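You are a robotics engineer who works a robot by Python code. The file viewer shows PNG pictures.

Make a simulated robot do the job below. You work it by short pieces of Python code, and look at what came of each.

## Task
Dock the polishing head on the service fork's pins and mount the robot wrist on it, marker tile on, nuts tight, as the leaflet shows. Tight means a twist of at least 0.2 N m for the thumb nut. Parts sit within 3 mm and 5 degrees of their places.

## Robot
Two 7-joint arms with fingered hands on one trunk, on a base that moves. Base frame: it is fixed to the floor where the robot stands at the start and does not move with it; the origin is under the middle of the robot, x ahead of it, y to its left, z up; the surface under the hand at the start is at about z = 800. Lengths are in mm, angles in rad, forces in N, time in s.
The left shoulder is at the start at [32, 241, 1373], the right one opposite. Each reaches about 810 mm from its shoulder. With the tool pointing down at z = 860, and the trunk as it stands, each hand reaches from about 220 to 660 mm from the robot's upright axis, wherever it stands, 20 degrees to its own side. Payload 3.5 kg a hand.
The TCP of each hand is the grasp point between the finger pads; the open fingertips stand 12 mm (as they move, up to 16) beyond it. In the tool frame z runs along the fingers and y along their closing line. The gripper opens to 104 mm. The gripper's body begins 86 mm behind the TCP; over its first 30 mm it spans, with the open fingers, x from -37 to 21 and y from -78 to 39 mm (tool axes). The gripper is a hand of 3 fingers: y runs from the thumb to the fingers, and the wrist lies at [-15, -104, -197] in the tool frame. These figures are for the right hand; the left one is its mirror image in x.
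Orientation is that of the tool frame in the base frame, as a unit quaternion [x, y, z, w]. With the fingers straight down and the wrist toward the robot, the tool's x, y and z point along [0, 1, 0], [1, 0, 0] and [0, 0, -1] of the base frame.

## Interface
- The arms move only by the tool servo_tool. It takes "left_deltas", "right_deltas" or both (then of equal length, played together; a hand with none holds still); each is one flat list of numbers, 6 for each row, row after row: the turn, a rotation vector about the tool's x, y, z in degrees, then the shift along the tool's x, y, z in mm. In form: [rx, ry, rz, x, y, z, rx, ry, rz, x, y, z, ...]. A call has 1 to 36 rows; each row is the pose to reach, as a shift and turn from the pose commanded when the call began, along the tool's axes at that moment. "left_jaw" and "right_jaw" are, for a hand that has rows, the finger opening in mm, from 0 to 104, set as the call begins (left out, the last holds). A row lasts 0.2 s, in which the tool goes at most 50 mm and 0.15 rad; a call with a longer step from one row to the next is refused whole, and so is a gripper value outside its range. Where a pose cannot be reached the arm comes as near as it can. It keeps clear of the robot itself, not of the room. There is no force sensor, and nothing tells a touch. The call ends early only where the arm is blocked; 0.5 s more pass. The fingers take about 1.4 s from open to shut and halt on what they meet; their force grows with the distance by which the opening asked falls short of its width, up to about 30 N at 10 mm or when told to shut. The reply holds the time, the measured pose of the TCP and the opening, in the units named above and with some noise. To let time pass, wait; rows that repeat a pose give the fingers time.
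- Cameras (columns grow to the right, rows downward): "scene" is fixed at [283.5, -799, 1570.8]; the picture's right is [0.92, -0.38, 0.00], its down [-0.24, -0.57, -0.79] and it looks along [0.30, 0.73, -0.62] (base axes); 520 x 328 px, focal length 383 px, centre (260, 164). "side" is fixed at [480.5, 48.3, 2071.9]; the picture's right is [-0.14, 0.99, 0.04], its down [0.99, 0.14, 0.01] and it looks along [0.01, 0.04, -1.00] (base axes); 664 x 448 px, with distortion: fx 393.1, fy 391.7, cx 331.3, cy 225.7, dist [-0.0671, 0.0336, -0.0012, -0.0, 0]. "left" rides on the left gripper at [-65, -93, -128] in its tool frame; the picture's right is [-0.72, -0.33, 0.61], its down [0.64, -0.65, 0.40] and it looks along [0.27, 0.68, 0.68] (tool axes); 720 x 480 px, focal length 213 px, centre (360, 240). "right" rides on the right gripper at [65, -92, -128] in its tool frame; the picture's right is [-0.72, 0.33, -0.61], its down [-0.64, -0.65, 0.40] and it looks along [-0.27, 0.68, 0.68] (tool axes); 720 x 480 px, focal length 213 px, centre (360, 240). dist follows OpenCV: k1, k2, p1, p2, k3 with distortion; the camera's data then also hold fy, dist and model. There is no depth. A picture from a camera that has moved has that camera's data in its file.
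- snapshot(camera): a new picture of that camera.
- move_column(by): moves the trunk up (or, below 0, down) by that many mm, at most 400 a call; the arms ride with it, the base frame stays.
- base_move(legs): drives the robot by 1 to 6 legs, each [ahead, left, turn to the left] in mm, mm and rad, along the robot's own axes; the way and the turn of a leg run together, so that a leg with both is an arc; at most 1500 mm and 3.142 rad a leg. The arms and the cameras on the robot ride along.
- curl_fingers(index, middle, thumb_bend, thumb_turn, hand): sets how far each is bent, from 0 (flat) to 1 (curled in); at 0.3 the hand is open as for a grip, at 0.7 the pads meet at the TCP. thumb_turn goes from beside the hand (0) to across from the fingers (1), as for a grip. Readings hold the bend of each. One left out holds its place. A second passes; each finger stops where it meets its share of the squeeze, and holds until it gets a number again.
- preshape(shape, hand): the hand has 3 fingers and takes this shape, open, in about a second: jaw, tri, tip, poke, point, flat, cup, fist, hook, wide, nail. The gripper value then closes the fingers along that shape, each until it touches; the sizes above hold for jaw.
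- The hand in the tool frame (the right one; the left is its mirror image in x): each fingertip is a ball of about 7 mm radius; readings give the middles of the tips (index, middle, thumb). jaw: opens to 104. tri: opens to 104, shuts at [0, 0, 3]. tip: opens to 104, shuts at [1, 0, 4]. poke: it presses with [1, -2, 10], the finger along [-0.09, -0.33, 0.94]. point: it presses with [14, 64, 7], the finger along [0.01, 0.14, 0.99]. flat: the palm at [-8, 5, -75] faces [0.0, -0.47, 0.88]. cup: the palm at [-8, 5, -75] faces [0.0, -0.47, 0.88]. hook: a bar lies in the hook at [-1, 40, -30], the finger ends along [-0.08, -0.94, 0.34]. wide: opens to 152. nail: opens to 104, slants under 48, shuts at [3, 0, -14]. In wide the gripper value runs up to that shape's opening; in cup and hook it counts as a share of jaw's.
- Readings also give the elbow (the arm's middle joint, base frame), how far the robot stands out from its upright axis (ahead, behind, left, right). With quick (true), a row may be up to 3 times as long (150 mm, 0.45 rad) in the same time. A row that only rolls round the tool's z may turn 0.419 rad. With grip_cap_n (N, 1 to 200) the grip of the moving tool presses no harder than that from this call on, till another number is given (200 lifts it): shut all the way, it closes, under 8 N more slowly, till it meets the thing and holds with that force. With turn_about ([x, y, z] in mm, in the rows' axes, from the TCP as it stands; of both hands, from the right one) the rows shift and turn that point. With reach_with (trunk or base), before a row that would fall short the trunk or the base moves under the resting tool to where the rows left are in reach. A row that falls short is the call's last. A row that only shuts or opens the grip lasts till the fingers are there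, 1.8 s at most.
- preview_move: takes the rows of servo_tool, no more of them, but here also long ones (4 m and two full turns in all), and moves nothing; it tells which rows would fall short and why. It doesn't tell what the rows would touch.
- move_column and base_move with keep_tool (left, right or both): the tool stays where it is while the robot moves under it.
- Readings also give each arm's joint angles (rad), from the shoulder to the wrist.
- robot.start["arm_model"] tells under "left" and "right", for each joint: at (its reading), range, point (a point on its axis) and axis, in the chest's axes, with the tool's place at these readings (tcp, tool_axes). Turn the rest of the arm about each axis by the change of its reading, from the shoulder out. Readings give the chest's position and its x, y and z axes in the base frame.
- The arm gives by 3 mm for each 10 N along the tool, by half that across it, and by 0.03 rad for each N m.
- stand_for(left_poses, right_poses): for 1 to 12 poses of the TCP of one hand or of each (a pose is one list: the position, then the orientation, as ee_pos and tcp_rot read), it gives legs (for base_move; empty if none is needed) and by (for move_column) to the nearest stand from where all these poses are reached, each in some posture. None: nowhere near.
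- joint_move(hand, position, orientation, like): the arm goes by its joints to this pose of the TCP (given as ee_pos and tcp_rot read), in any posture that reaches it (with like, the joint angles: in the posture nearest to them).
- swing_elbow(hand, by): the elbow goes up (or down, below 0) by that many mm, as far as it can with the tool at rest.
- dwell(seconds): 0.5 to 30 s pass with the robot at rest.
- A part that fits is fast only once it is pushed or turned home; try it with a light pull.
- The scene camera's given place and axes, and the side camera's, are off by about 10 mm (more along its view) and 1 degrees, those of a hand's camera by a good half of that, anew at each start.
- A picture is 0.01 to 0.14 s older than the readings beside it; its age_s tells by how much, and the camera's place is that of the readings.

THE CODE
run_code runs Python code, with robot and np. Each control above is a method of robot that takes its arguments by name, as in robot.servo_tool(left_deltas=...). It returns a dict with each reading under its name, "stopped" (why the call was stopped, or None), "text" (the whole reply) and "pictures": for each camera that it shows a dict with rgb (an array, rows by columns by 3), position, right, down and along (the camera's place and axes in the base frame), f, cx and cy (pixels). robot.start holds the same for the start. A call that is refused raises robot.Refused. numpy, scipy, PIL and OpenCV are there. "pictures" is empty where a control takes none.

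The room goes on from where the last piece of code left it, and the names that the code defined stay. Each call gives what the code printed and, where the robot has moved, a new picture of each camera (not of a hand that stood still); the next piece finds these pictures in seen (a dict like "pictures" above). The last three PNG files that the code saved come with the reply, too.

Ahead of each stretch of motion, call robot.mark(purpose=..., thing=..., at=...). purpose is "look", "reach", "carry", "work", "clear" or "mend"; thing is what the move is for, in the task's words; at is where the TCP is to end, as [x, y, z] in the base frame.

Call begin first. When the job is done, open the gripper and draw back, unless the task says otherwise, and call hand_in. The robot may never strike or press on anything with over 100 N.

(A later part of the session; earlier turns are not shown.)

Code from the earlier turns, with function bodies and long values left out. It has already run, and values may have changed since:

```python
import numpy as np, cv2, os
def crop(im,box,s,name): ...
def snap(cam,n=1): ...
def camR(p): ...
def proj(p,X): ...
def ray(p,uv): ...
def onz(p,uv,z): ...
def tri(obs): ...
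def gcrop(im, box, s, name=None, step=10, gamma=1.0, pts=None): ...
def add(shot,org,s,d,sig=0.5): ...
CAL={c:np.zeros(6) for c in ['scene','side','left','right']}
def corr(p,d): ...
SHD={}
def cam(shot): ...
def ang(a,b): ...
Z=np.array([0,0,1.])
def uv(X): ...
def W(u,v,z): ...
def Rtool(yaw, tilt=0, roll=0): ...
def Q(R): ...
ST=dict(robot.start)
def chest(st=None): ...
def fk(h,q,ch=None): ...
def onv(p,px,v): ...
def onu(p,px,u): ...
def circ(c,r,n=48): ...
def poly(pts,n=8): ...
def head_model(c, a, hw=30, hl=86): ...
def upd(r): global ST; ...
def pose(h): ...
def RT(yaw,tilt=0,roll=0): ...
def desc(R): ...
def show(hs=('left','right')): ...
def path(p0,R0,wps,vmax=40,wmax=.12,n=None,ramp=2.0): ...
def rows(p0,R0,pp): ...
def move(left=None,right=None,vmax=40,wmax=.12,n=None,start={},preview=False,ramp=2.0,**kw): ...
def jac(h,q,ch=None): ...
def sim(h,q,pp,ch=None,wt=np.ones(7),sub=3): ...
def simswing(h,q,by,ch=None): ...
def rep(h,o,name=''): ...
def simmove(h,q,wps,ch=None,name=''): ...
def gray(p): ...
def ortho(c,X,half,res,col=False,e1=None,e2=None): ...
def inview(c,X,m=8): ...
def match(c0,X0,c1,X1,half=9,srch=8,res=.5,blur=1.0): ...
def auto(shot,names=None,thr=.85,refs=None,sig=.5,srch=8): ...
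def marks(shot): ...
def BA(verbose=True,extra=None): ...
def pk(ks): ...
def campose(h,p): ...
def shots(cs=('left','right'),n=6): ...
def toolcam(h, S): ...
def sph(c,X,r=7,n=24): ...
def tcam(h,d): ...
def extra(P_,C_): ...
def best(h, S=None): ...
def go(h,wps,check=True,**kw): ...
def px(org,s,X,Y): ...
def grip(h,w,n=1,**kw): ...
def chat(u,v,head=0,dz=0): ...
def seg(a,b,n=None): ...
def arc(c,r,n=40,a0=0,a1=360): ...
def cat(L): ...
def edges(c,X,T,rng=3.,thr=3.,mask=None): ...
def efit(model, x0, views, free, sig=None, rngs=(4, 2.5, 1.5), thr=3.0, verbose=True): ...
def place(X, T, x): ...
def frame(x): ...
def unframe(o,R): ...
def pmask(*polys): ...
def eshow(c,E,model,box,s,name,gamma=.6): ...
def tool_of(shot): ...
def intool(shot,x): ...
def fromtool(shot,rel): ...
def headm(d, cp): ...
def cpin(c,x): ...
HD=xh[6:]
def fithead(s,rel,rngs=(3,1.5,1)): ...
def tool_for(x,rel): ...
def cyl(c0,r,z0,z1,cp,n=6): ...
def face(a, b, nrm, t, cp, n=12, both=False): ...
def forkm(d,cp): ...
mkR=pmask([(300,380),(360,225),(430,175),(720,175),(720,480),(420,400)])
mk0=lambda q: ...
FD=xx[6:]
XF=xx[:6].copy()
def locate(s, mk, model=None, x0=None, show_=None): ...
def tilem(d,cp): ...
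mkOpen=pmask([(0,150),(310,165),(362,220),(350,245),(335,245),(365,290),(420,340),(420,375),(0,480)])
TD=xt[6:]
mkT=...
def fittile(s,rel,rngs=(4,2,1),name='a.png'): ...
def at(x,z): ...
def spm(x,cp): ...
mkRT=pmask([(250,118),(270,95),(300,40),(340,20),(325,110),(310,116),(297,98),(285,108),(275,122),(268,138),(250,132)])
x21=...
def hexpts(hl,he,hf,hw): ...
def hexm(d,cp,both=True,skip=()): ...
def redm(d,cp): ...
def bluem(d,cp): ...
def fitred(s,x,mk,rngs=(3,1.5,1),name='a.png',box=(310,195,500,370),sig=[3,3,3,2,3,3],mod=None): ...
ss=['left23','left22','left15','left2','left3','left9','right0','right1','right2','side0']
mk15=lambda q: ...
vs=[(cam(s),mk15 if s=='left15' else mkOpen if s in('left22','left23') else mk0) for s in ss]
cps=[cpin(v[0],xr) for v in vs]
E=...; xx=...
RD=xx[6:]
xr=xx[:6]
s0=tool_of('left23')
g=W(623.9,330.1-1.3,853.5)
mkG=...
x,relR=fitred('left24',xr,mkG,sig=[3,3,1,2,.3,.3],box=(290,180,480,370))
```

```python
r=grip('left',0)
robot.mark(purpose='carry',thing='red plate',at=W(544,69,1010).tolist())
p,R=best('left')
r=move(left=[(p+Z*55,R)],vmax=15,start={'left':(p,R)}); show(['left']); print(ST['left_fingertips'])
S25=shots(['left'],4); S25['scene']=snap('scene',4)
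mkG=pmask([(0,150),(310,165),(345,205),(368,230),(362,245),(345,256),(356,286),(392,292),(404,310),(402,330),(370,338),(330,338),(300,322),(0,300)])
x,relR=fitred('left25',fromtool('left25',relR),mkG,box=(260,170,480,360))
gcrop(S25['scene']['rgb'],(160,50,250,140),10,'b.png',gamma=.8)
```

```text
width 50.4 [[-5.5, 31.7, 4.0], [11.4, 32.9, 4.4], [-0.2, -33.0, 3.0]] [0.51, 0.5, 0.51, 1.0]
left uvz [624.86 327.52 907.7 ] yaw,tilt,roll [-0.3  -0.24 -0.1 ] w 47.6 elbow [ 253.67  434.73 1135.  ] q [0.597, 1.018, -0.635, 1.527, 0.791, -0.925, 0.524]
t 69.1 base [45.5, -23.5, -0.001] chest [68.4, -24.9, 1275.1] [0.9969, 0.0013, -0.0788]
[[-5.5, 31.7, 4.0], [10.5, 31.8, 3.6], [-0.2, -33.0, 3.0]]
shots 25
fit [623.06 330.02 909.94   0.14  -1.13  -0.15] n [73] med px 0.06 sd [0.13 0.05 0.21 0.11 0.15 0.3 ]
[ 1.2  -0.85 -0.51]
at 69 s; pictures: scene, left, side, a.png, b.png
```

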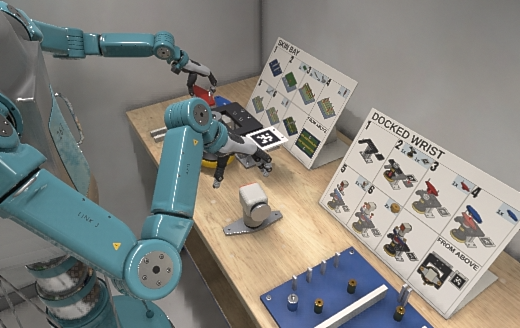

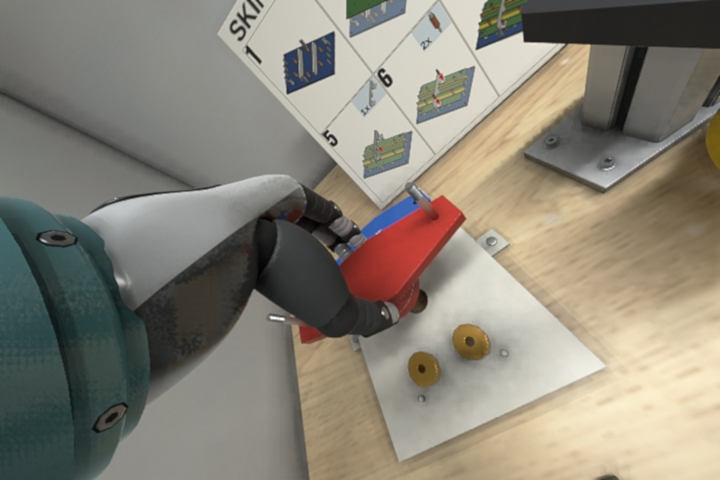

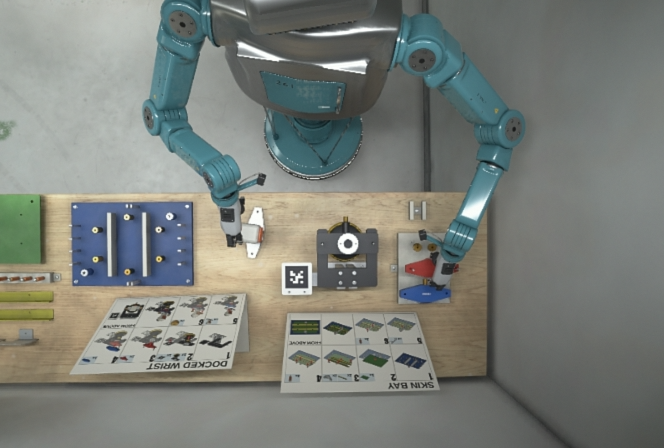

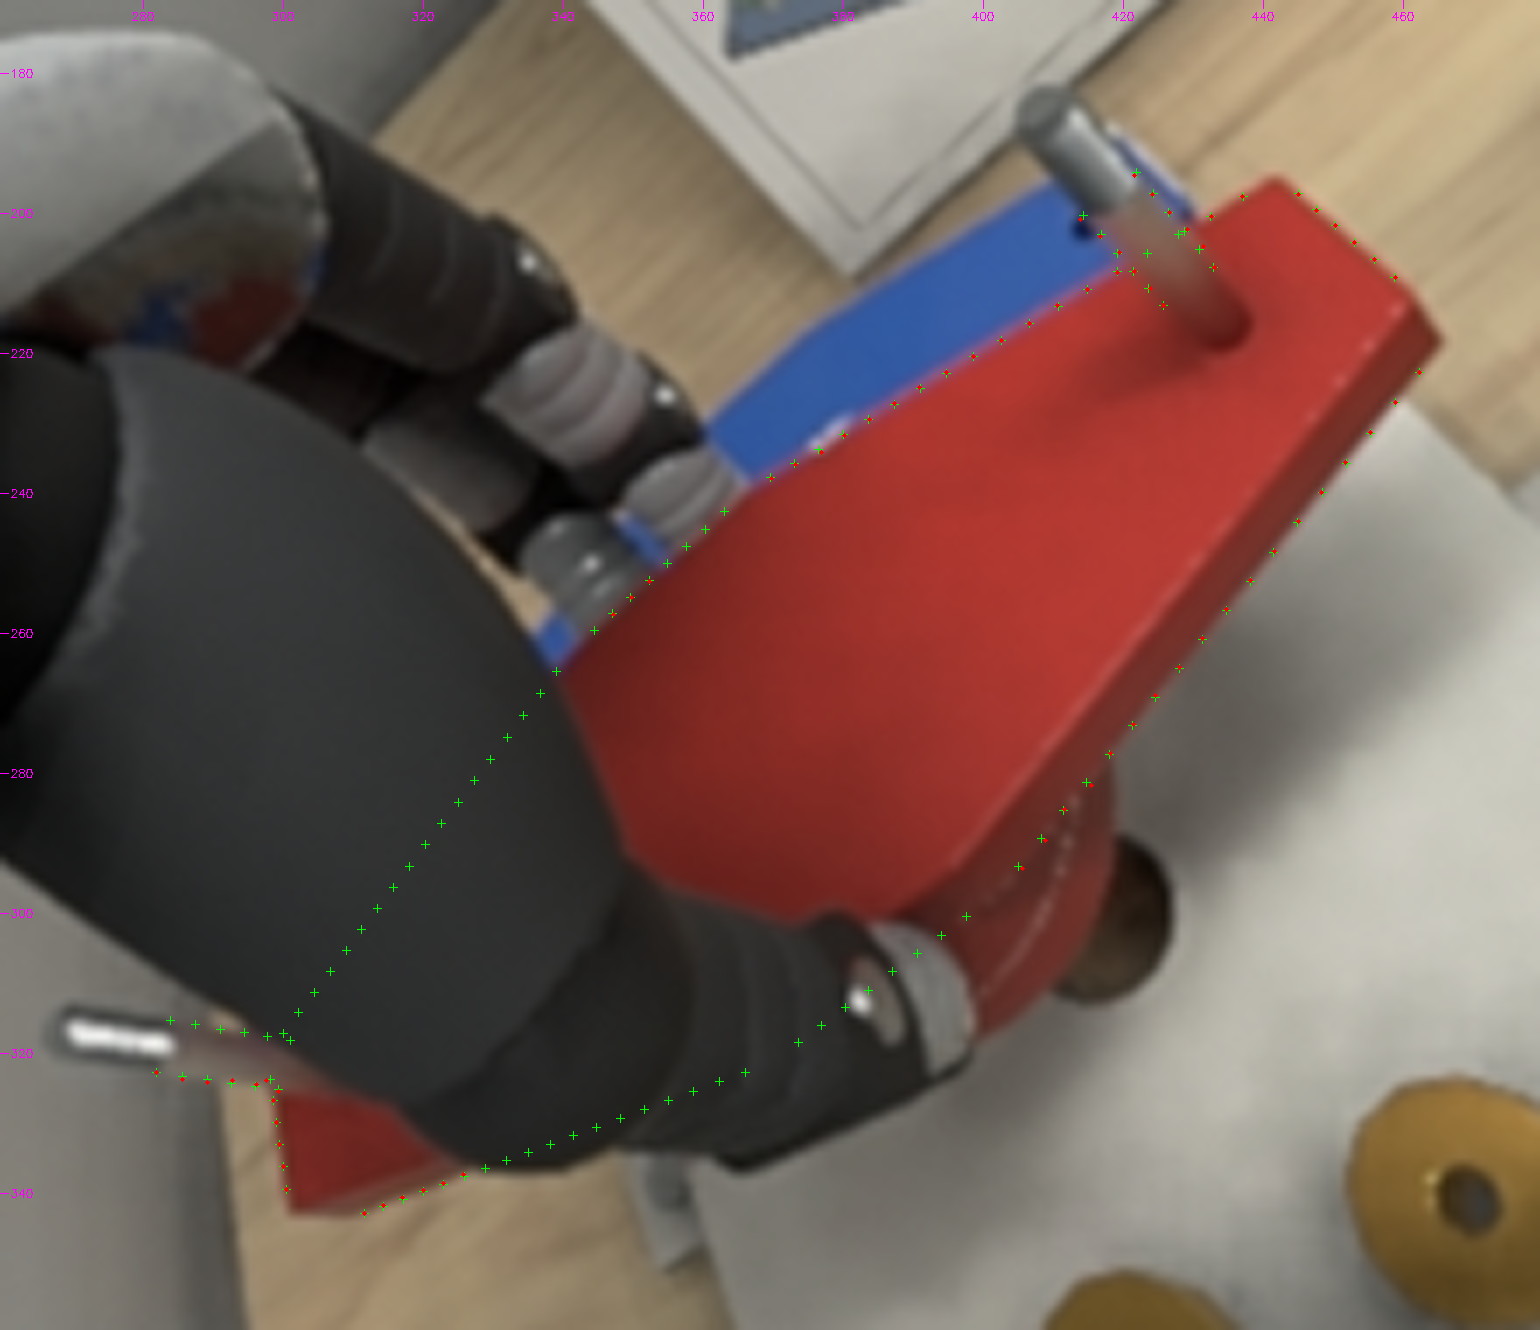

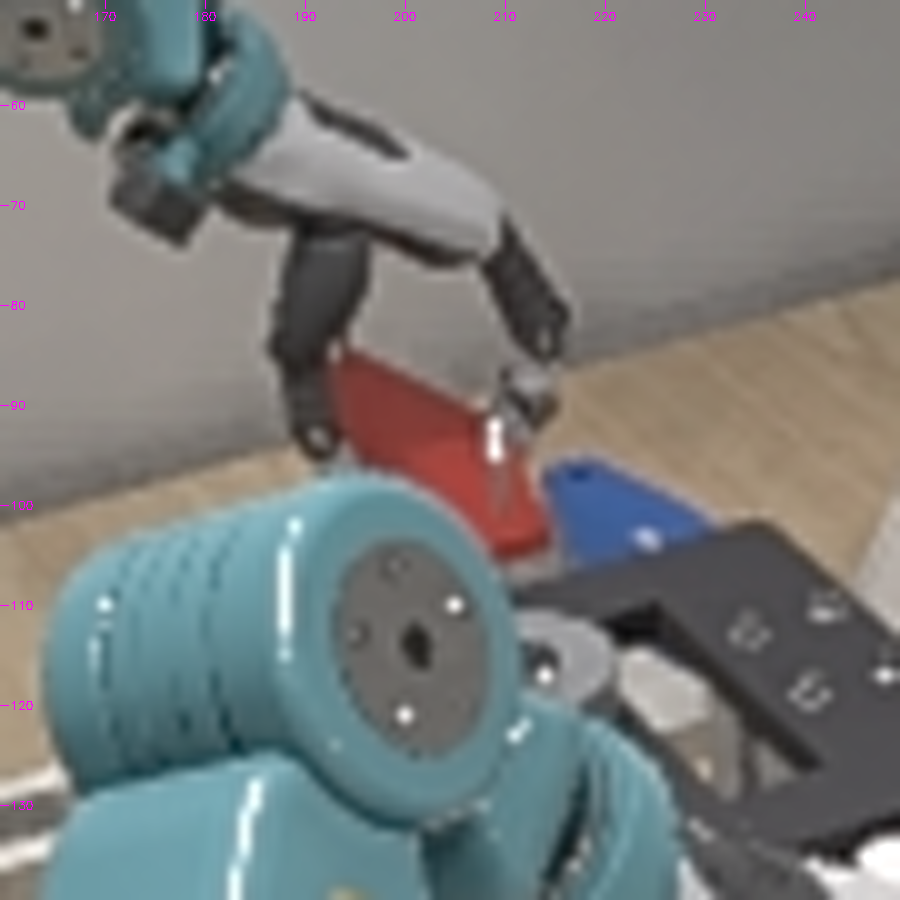

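```python
XR=np.array([XF[0],XF[1],0,XF[3],0,0])
wp=[(W(615,310,985),RT(0)),(W(578,190,1058),RT(0)),tool_for(at(XR,1048),relR)]
r=go('left',wp,vmax=36)
S26=shots(n=4)
gcrop(S26['left']['rgb'],(240,100,620,440),4,'b.png',step=20,gamma=.7)
gcrop(S26['right']['rgb'],(0,0,260,180),5,'c.png',step=20,gamma=.7)
```

```text
sim elbow vmax 444 zmin 1126 end elbow [ 354.  318. 1126.] wrist vmax 343 q [ 0.98  0.59 -0.87  2.07  0.53 -1.83  1.07] margin [1.76 0.99 1.7  0.43 2.02 0.18 1.93]
left uvz [ 546.88   69.36 1046.8 ] yaw,tilt,roll [0.03 0.41 1.17] w 47.4 elbow [ 354.09  318.62 1128.4 ] q [0.981, 0.579, -0.859, 2.053, 0.532, -1.827, 1.061]
t 71.9 base [45.5, -23.5, -0.001] chest [69.4, -24.2, 1277.0] [0.9969, 0.0013, -0.0782]
shots 26
at 72 s; pictures: scene, left, side, b.png, c.png
```

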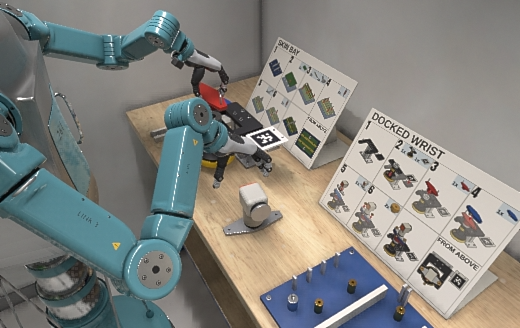

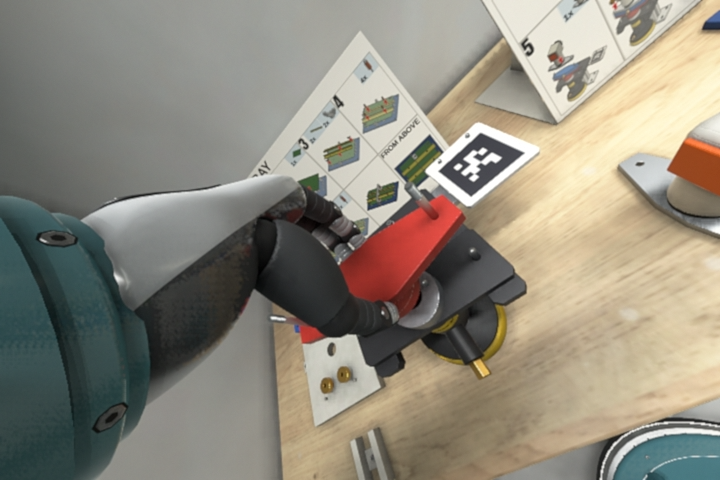

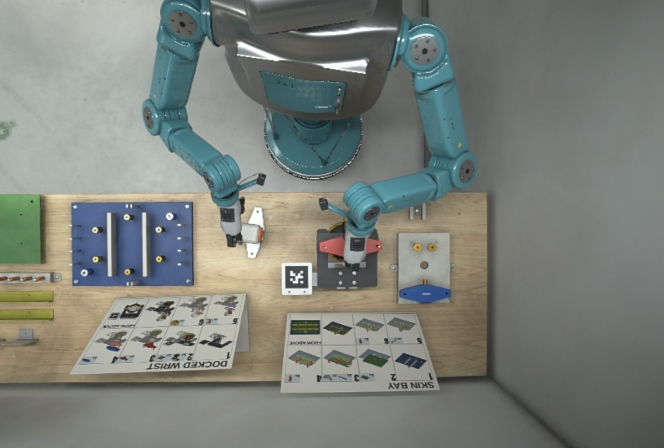

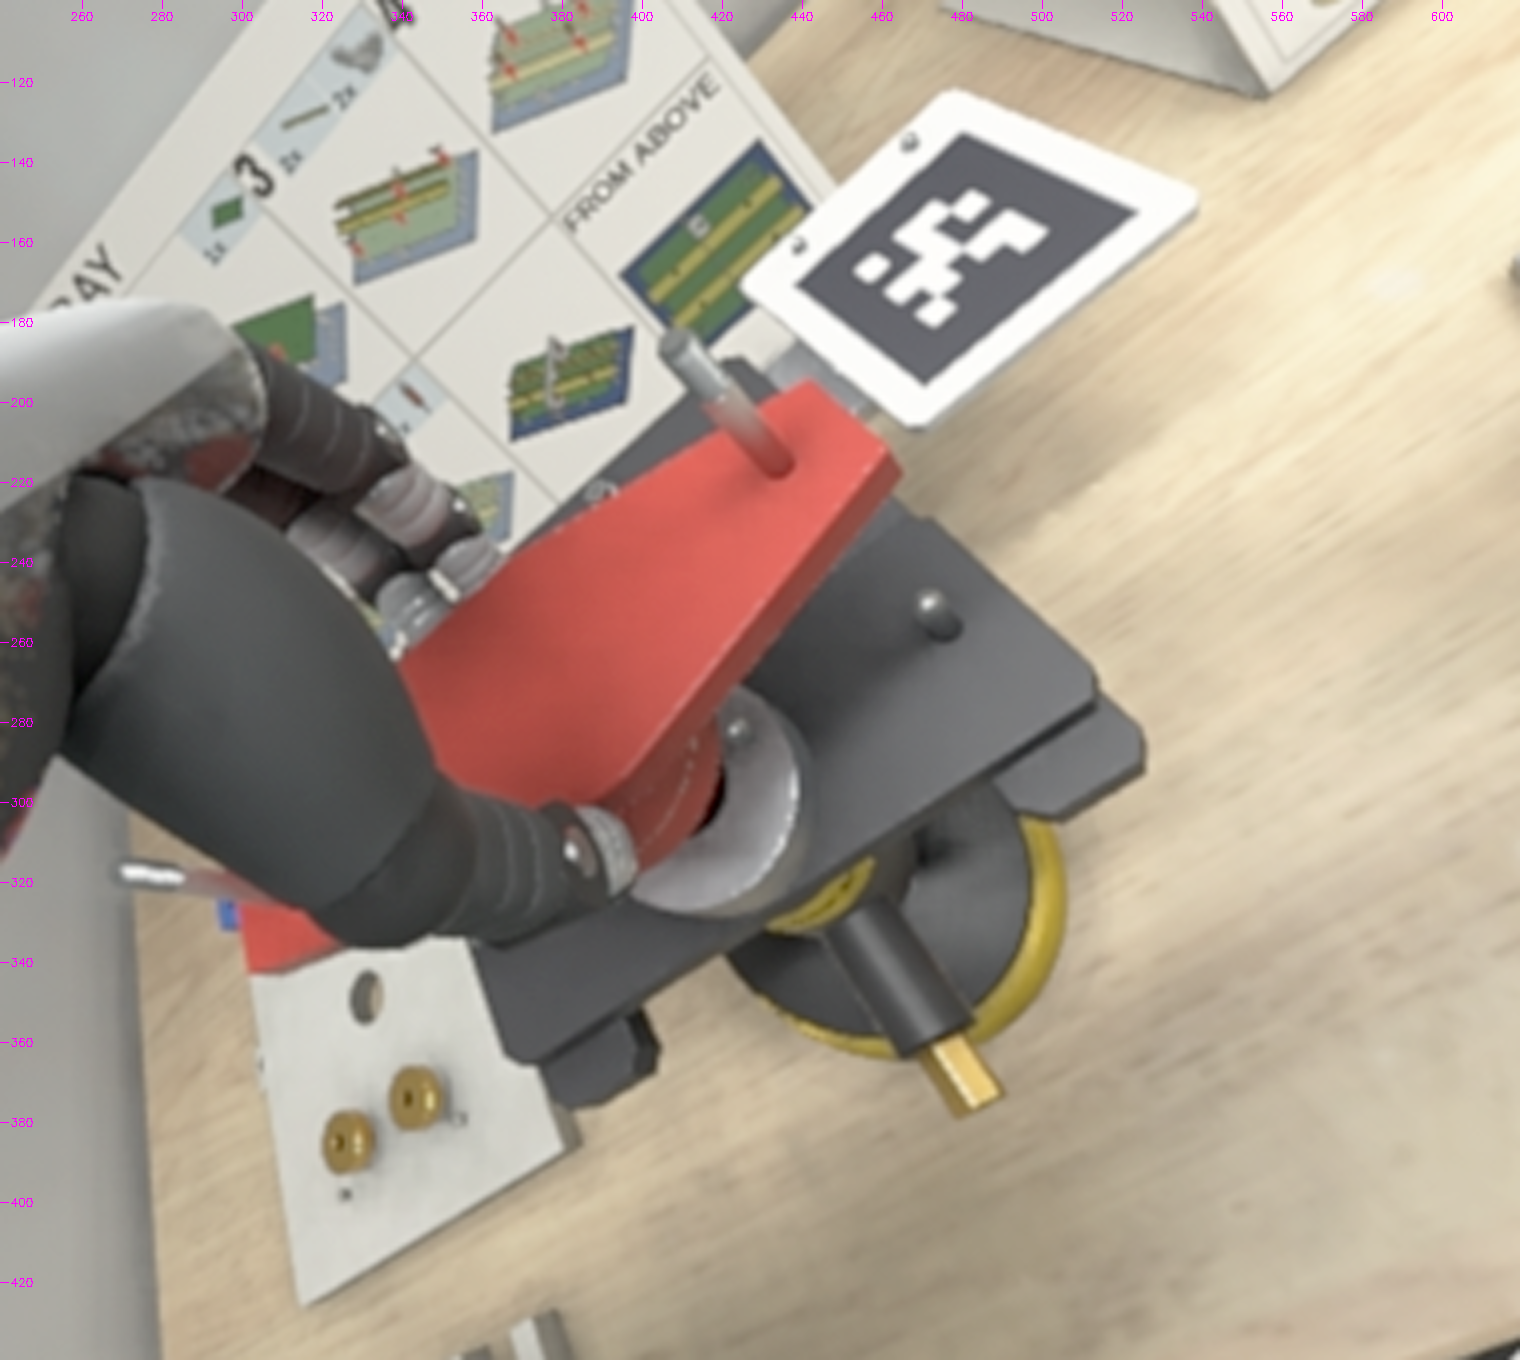

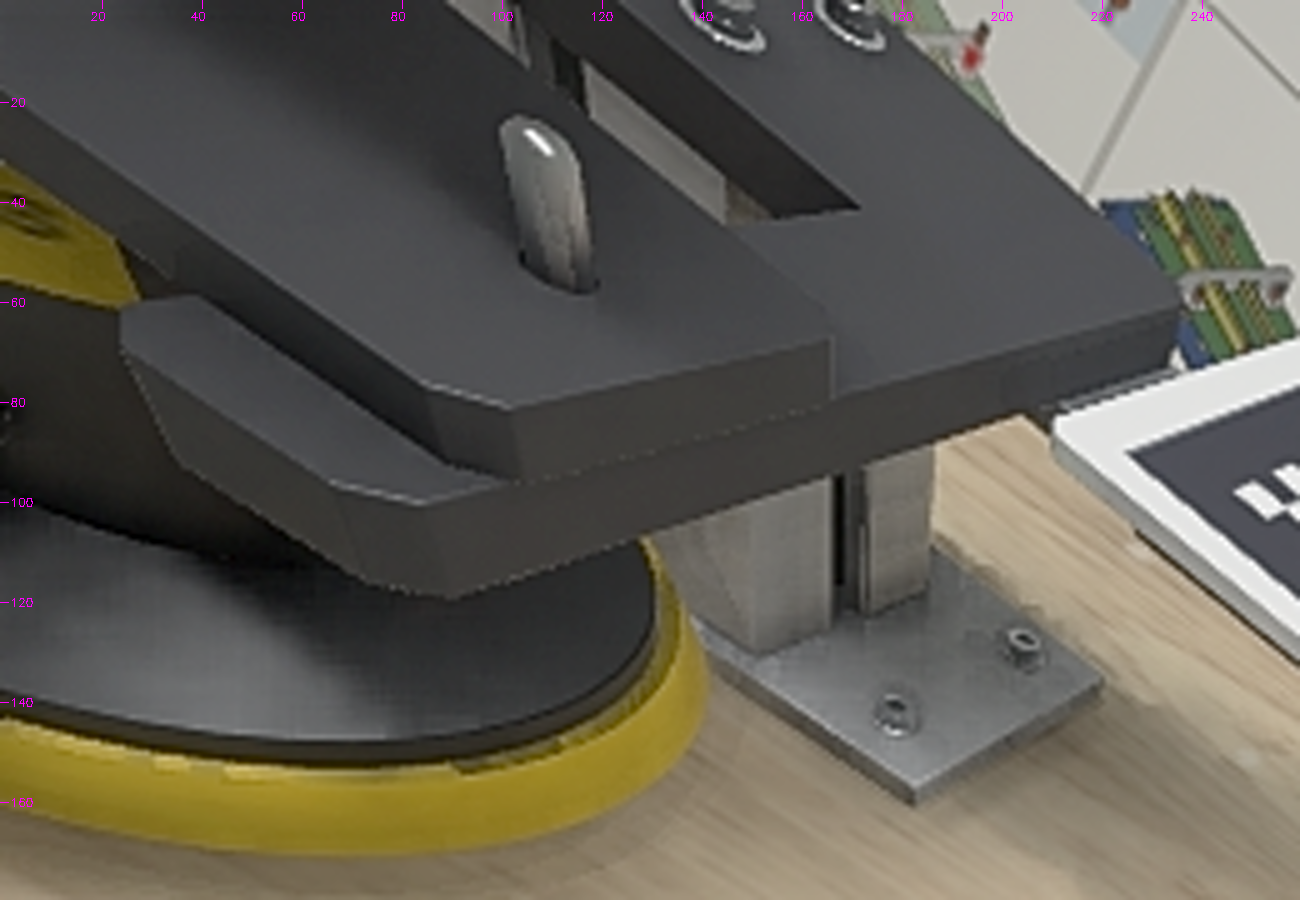

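```python
XH=np.array([XF[0],XF[1],XF[2]+12,90+XF[3],0,0])
def inF(XT_,x):
    X,T=place(*XT_,x); o,A=frame(XF); return (X-o)@A,T@A
mkRR=lambda q: mkR(q)
def forkm2(cp):
    wi,wo,ub,uf,ut,t=FD[:6]
    return cat([face([ut+8,-wo,0],[ub-3,-wo,0],(0,-1),t,cp,20),face([35,wo,0],[uf-8,wo,0],(0,1),t,cp,14),face([ub,-wi+3,0],[ub,wi-3,0],(-1,0),t,cp,20),face([uf,-wo+8,0],[uf,wo-8,0],(1,0),t,cp,24),
      face([ut,-wo+7,0],[ut,-wi-7,0],(-1,0),t,cp,8),face([ut,wo-7,0],[ut,wi+7,0],(-1,0),t,cp,8),cyl((0,-FD[7]),FD[6],14,24,cp,6)])
for s in('right22','right23'): locate(s,mkR,forkm2)
XTile,E=efit(lambda x,i:place(*tilem(TD,None),x),x21,[(cam('left21'),mkT),(cam('right21'),mkRT),(cam('right22'),mk0),(cam('right23'),mk0)],range(6),sig=[3,3,3,2,3,3],rngs=(2,1.2,1))
def dockm(cp):
    hl,hw=HD[0],HD[1]
    L=[face([-hw,-50,12],[-hw,-32,12],(-1,0),12,cp,5),face([-hw,32,12],[-hw,50,12],(-1,0),12,cp,5),face([-hw+6,hl,12],[hw-6,hl,12],(0,1),12,cp,10),face([-hw+6,-hl,12],[hw-6,-hl,12],(0,-1),26.4,cp,10),
       arc([0,0,12+HD[5]],HD[4],40),arc([0,0,12+HD[5]],HD[6],20),arc([0,0,12+HD[8]],HD[7],30,120,240),forkm2(cp),inF(tilem(TD,None),XTile)]
    return cat(L)
mkRed=pmask([(0,150),(310,165),(345,205),(368,232),(405,212),(400,180),(415,178),(430,195),(445,190),(469,217),(424,270),(422,300),(400,323),(370,340),(335,340),(300,347),(265,325),(0,480)])
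locate('left26',mkRed,dockm,show_=((330,110,560,390),5,'b.png'))
x,relR=fitred('left26',fromtool('left26',relR),mkG,box=(260,170,480,360))
```

```text
locate right22 [-0.03 -0.1   0.11] [-0.4  -0.57  0.08] n 90 med 0.12479689817300424
locate right23 [-0.24 -0.03  0.11] [-0.27 -0.71  0.93] n 56 med 0.166477253653958
fit [639.15 -73.97 953.57  -0.05  -0.34   0.24] n [106, 127, 192, 192] med px 0.23 sd [0.09 0.05 0.09 0.08 0.11 0.07]
locate left26 [ 0.04 -0.01 -0.06] [0.38 1.28 0.08] n 298 med 0.24749078273200278
fit [ 546.33   72.16 1049.33    0.27   -0.51   -0.91] n [70] med px 0.21 sd [0.17 0.06 0.27 0.13 0.18 0.46]
[ 1.01 -0.96 -0.72]
at 72 s; pictures: b.png, a.png
```

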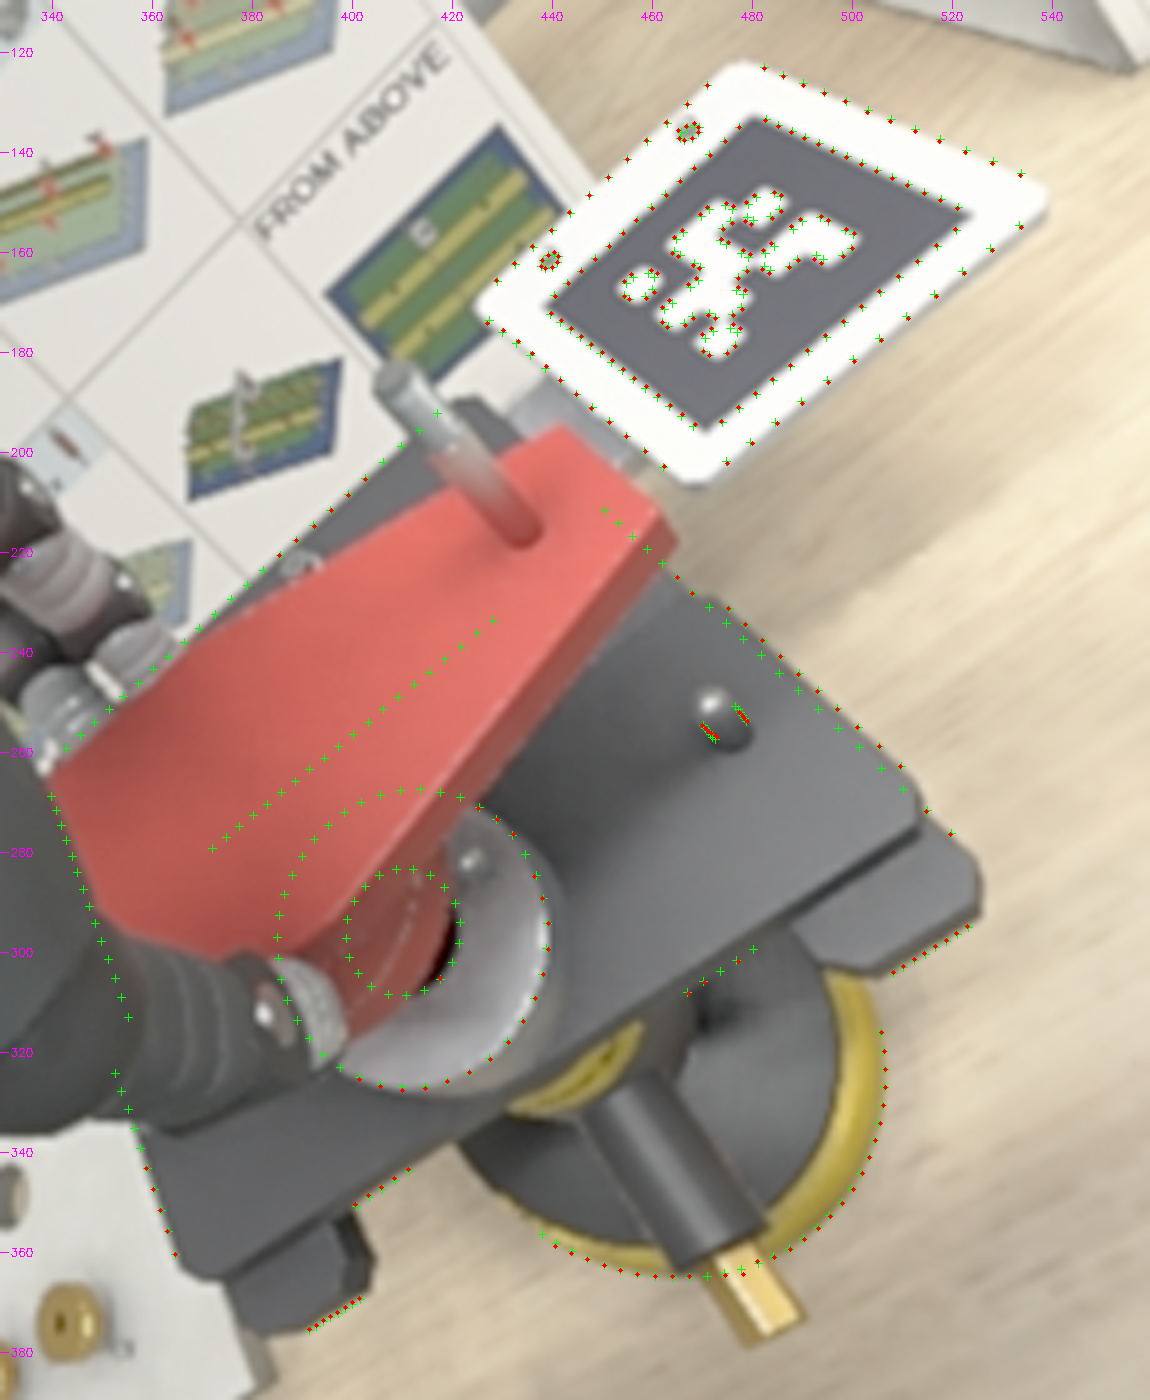

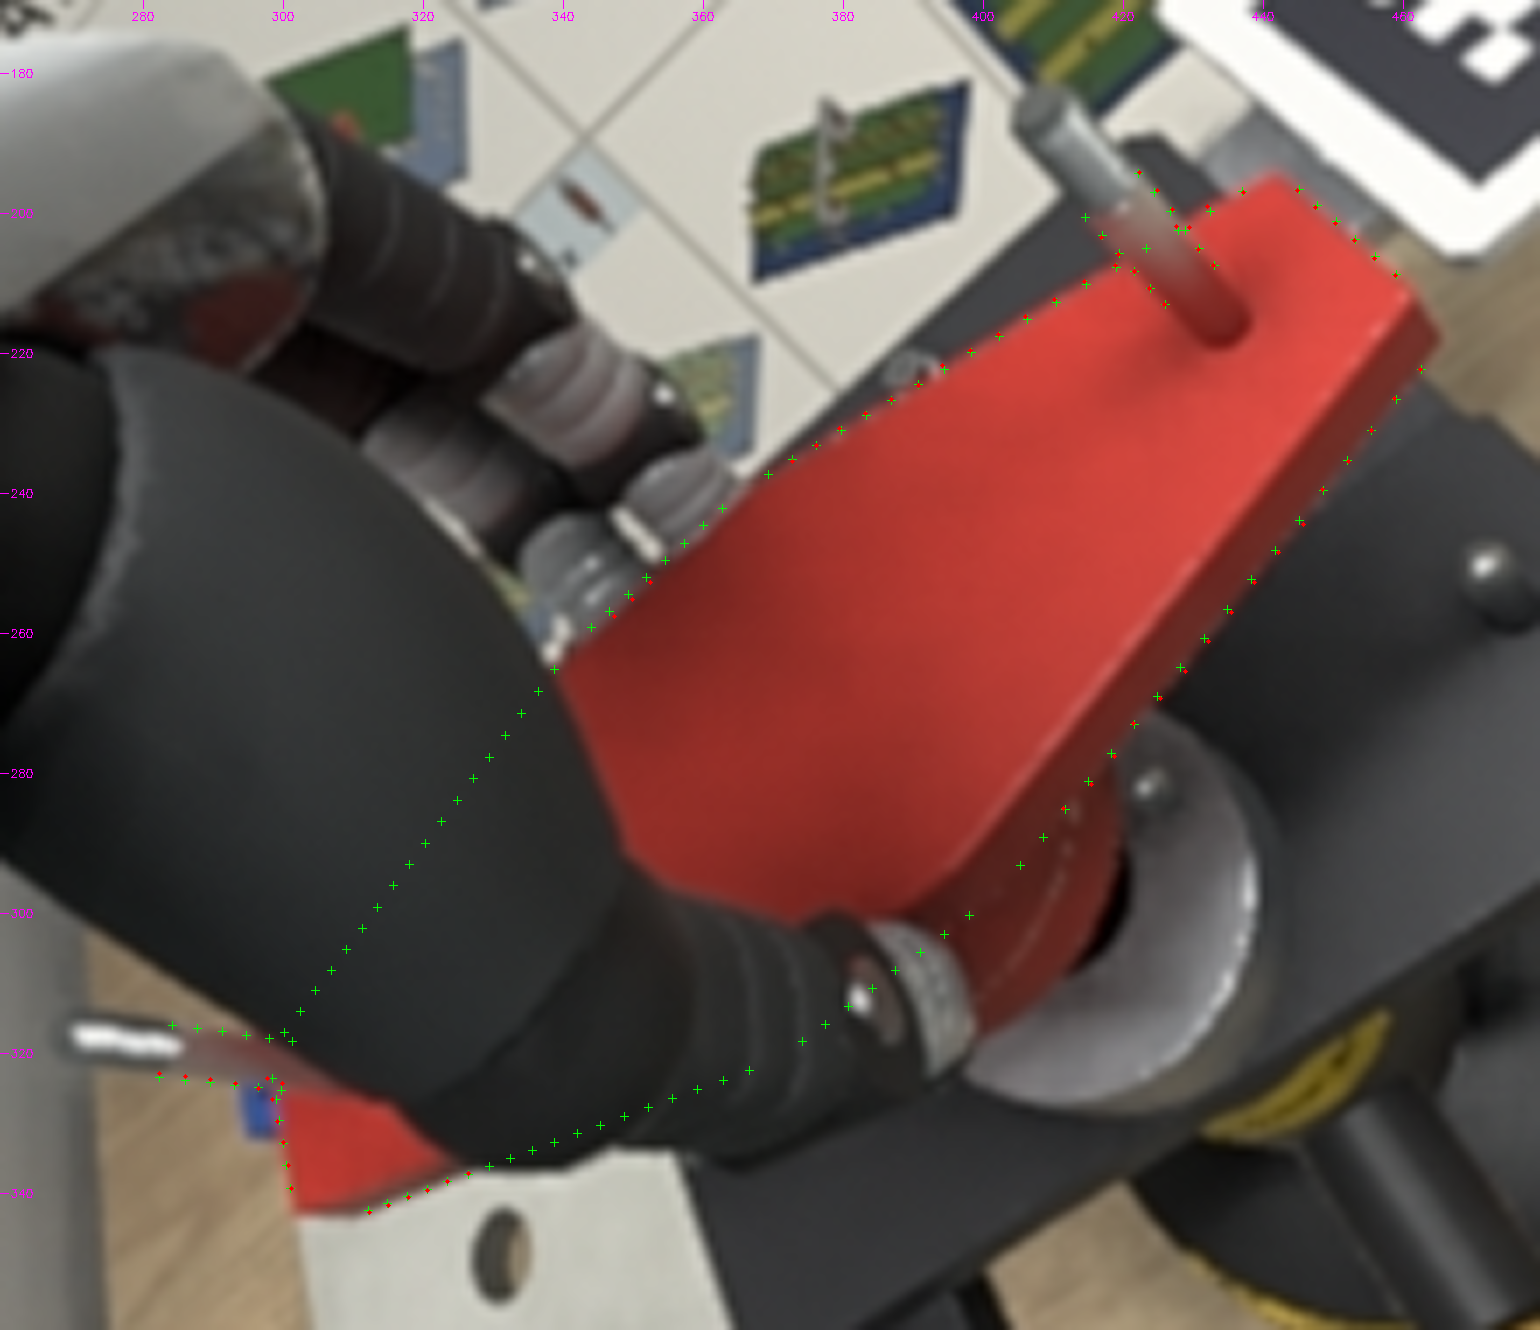

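```python
def redm2(d,e,cp):
    hr,hz,sz=e; a=np.degrees(np.arctan2(cp[1],cp[0])); L=[redm(d,cp),arc([0,0,-hz],hr,14,a-25,a+40)]
    for s in(1,-1):
        b=np.degrees(np.arctan2(s*d[5]-cp[1],-cp[0])); L+=[arc([0,s*d[5],sz],d[6]-.3,5,b-55,b+55),cyl((0,s*d[5]),d[6],28,36,cp,4)]
    return cat(L)
x24=fitred('left24',xr,mkG,sig=[3,3,1,2,.1,.1])[0]; x23=fitred('left23',xr,mkOpen,sig=[3,3,1,2,.1,.1])[0]
mkG2=lambda q: mkG(q)|((q[:,0]>255)&(q[:,0]<296)&(q[:,1]>310)&(q[:,1]<326))
ss=['left23','left24']; xs_=[x23,x24]; vs=[(cam('left23'),mkOpen),(cam('left24'),lambda q:mkG2(q)&~((q[:,0]<410)&(q[:,1]>314)&(q[:,0]>330)))]; cps=[cpin(v[0],y) for v,y in zip(vs,xs_)]
RE,E=efit(lambda e,i:place(*redm2(RD,e,cps[i]),xs_[i]),[29,37,41],vs,[1,2],sig=[3,5],rngs=(4,2,1))
eshow(vs[1][0],E[1],place(*redm2(RD,RE,cps[1]),x24),(260,170,480,360),6,'b.png',.8)
x,relR=fitred('left26',x,mkG2,box=(260,170,480,360),mod=lambda cp:redm2(RD,RE,cp),rngs=(2,1.2,1))
```

```text
fit [623.11 330.88 855.01  -0.21  -0.01  -0.07] n [73] med px 0.12 sd [0.11 0.05 0.16 0.09 0.08 0.1 ]
[ 1.23 -1.01 -0.95]
fit [623.75 329.97 853.69   0.1    0.03  -0.01] n [68] med px 0.07 sd [0.26 0.07 0.42 0.13 0.09 0.1 ]
[ 0.62  0.33 47.25]
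fit [29.   33.6  39.08] n [94, 116] med px 0.15 sd [0.15 0.13]
fit [ 546.14   72.09 1049.51    0.16   -0.77   -0.06] n [108] med px 0.27 sd [0.12 0.06 0.16 0.1  0.12 0.17]
[ 0.95 -1.15 -0.9 ]
at 72 s; pictures: b.png, a.png
```

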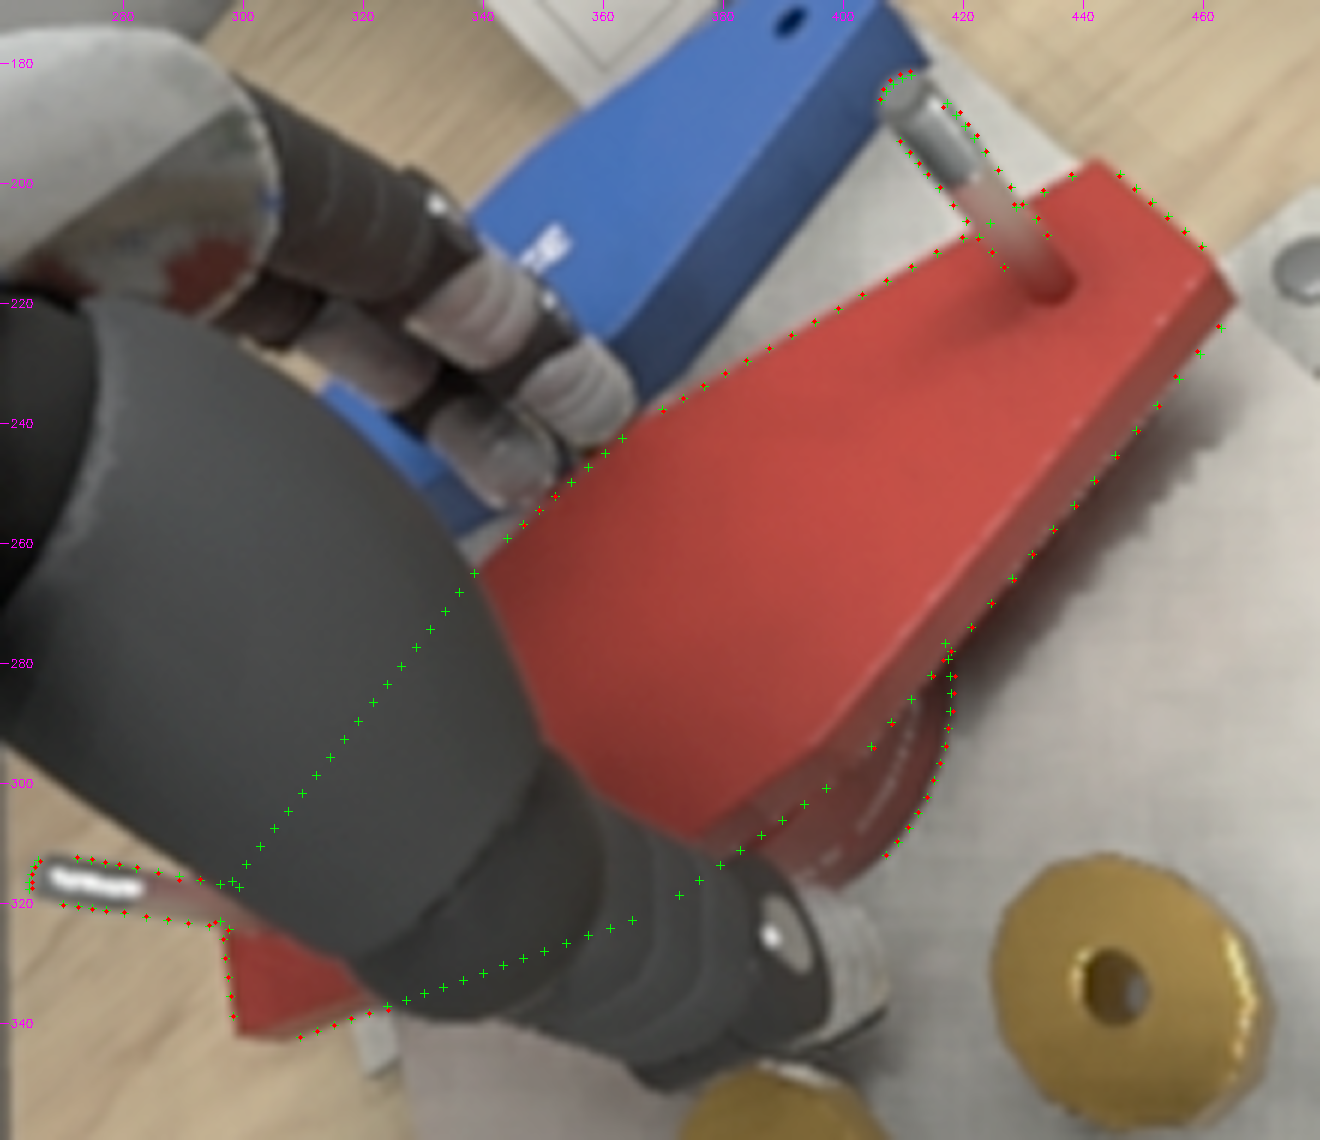

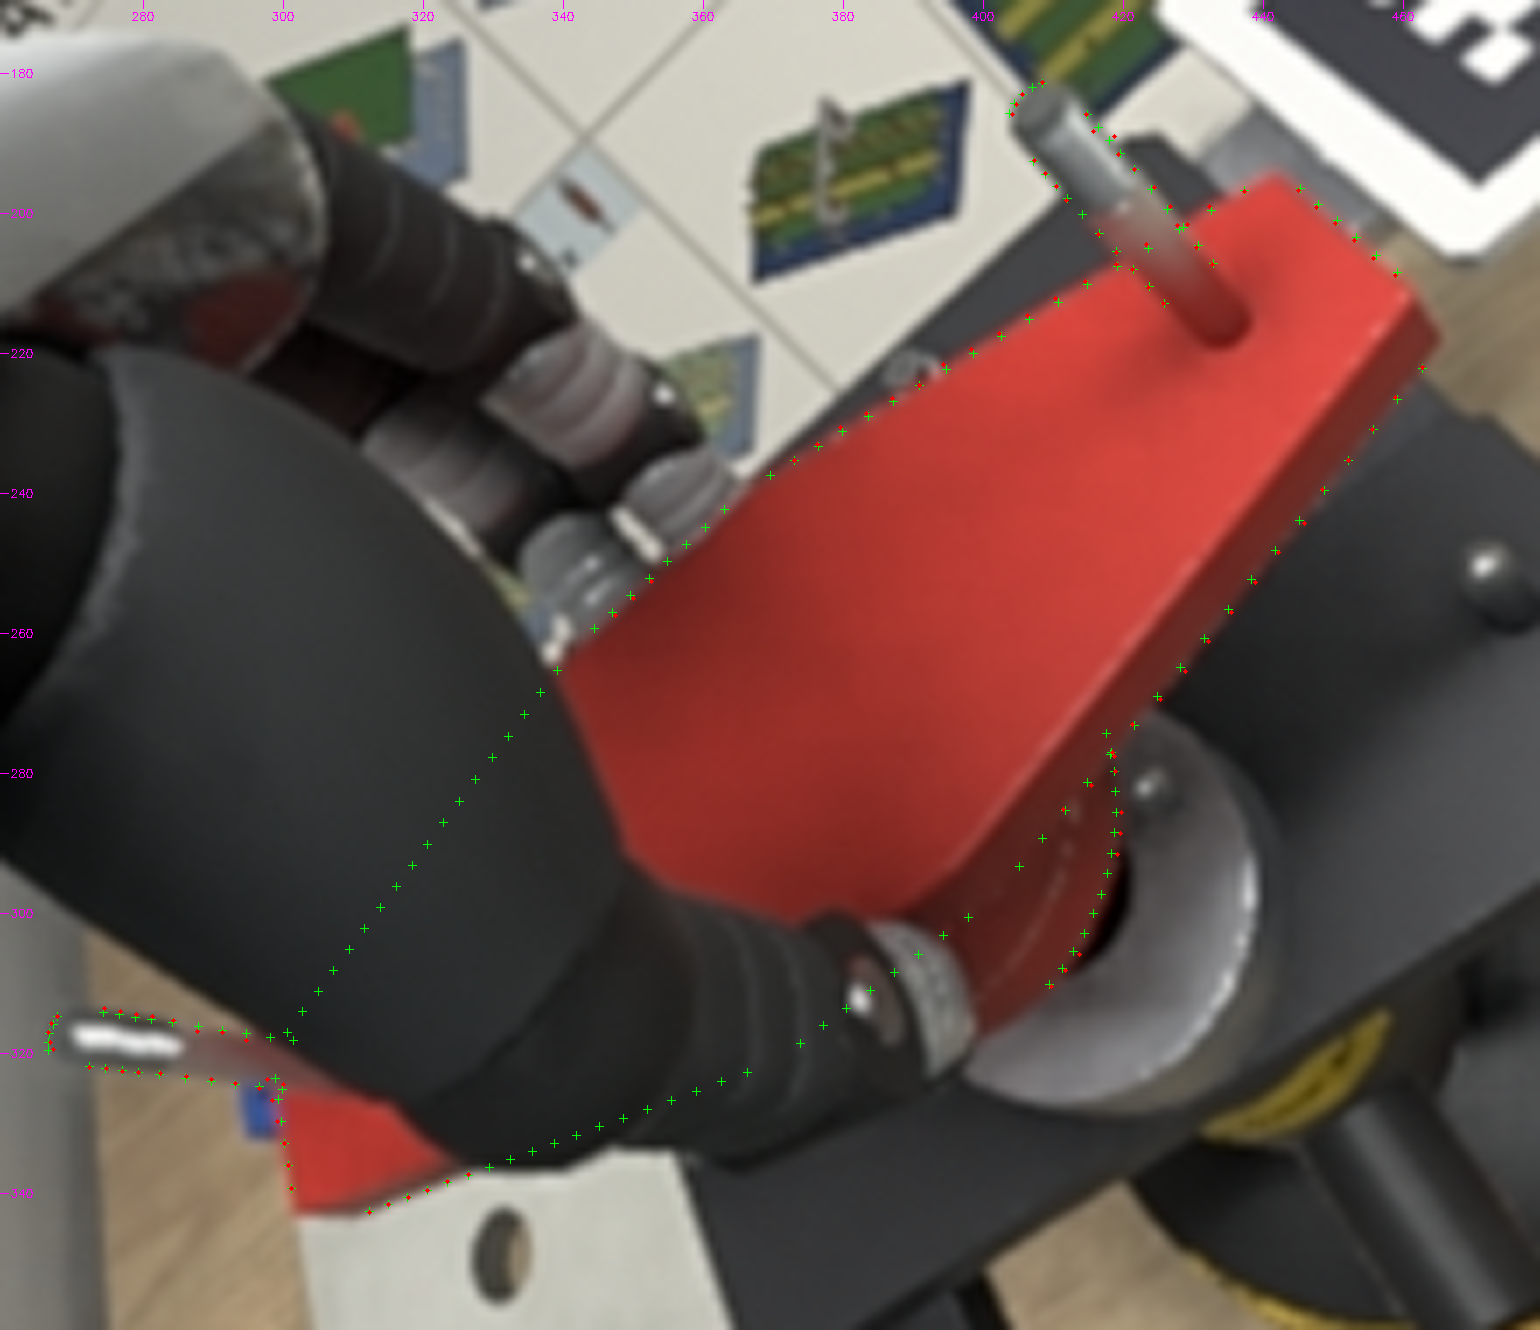

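```python
s0=tool_of('left26')
w1=tool_for(at(XR,1041),relR); w2=tool_for(at(XR,1023),relR)
pp=path(*s0,[w1],n=3,ramp=1)+path(*w1,[w2],n=4,ramp=1)
r=upd(robot.servo_tool(left_deltas=rows(*s0,pp))); show(['left'])
S27=shots(['left'],4)
locate('left27',mkRed,dockm)
x,relR=fitred('left27',fromtool('left27',relR),mkG2,box=(260,170,480,360),mod=lambda cp:redm2(RD,RE,cp),rngs=(3,1.5,1))
```

```text
left uvz [ 544.49   67.48 1020.4 ] yaw,tilt,roll [0.03 0.05 1.63] w 47.4 elbow [ 342.24  319.07 1111.9 ] q [0.927, 0.585, -0.894, 2.049, 0.471, -1.777, 1.077]
t 73.6 base [45.5, -23.5, -0.001] chest [69.4, -24.3, 1277.0] [0.9969, 0.0013, -0.0782]
shots 27
locate left27 [ 0.09 -0.04 -0.04] [-0.1   1.38 -0.61] n 285 med 0.25348384732612284
fit [ 542.45   69.57 1023.54   -0.47   -0.23   -0.35] n [100] med px 0.20 sd [0.11 0.06 0.19 0.1  0.13 0.18]
[ 0.67 -1.86 -1.88]
at 74 s; pictures: scene, left, side, a.png
```

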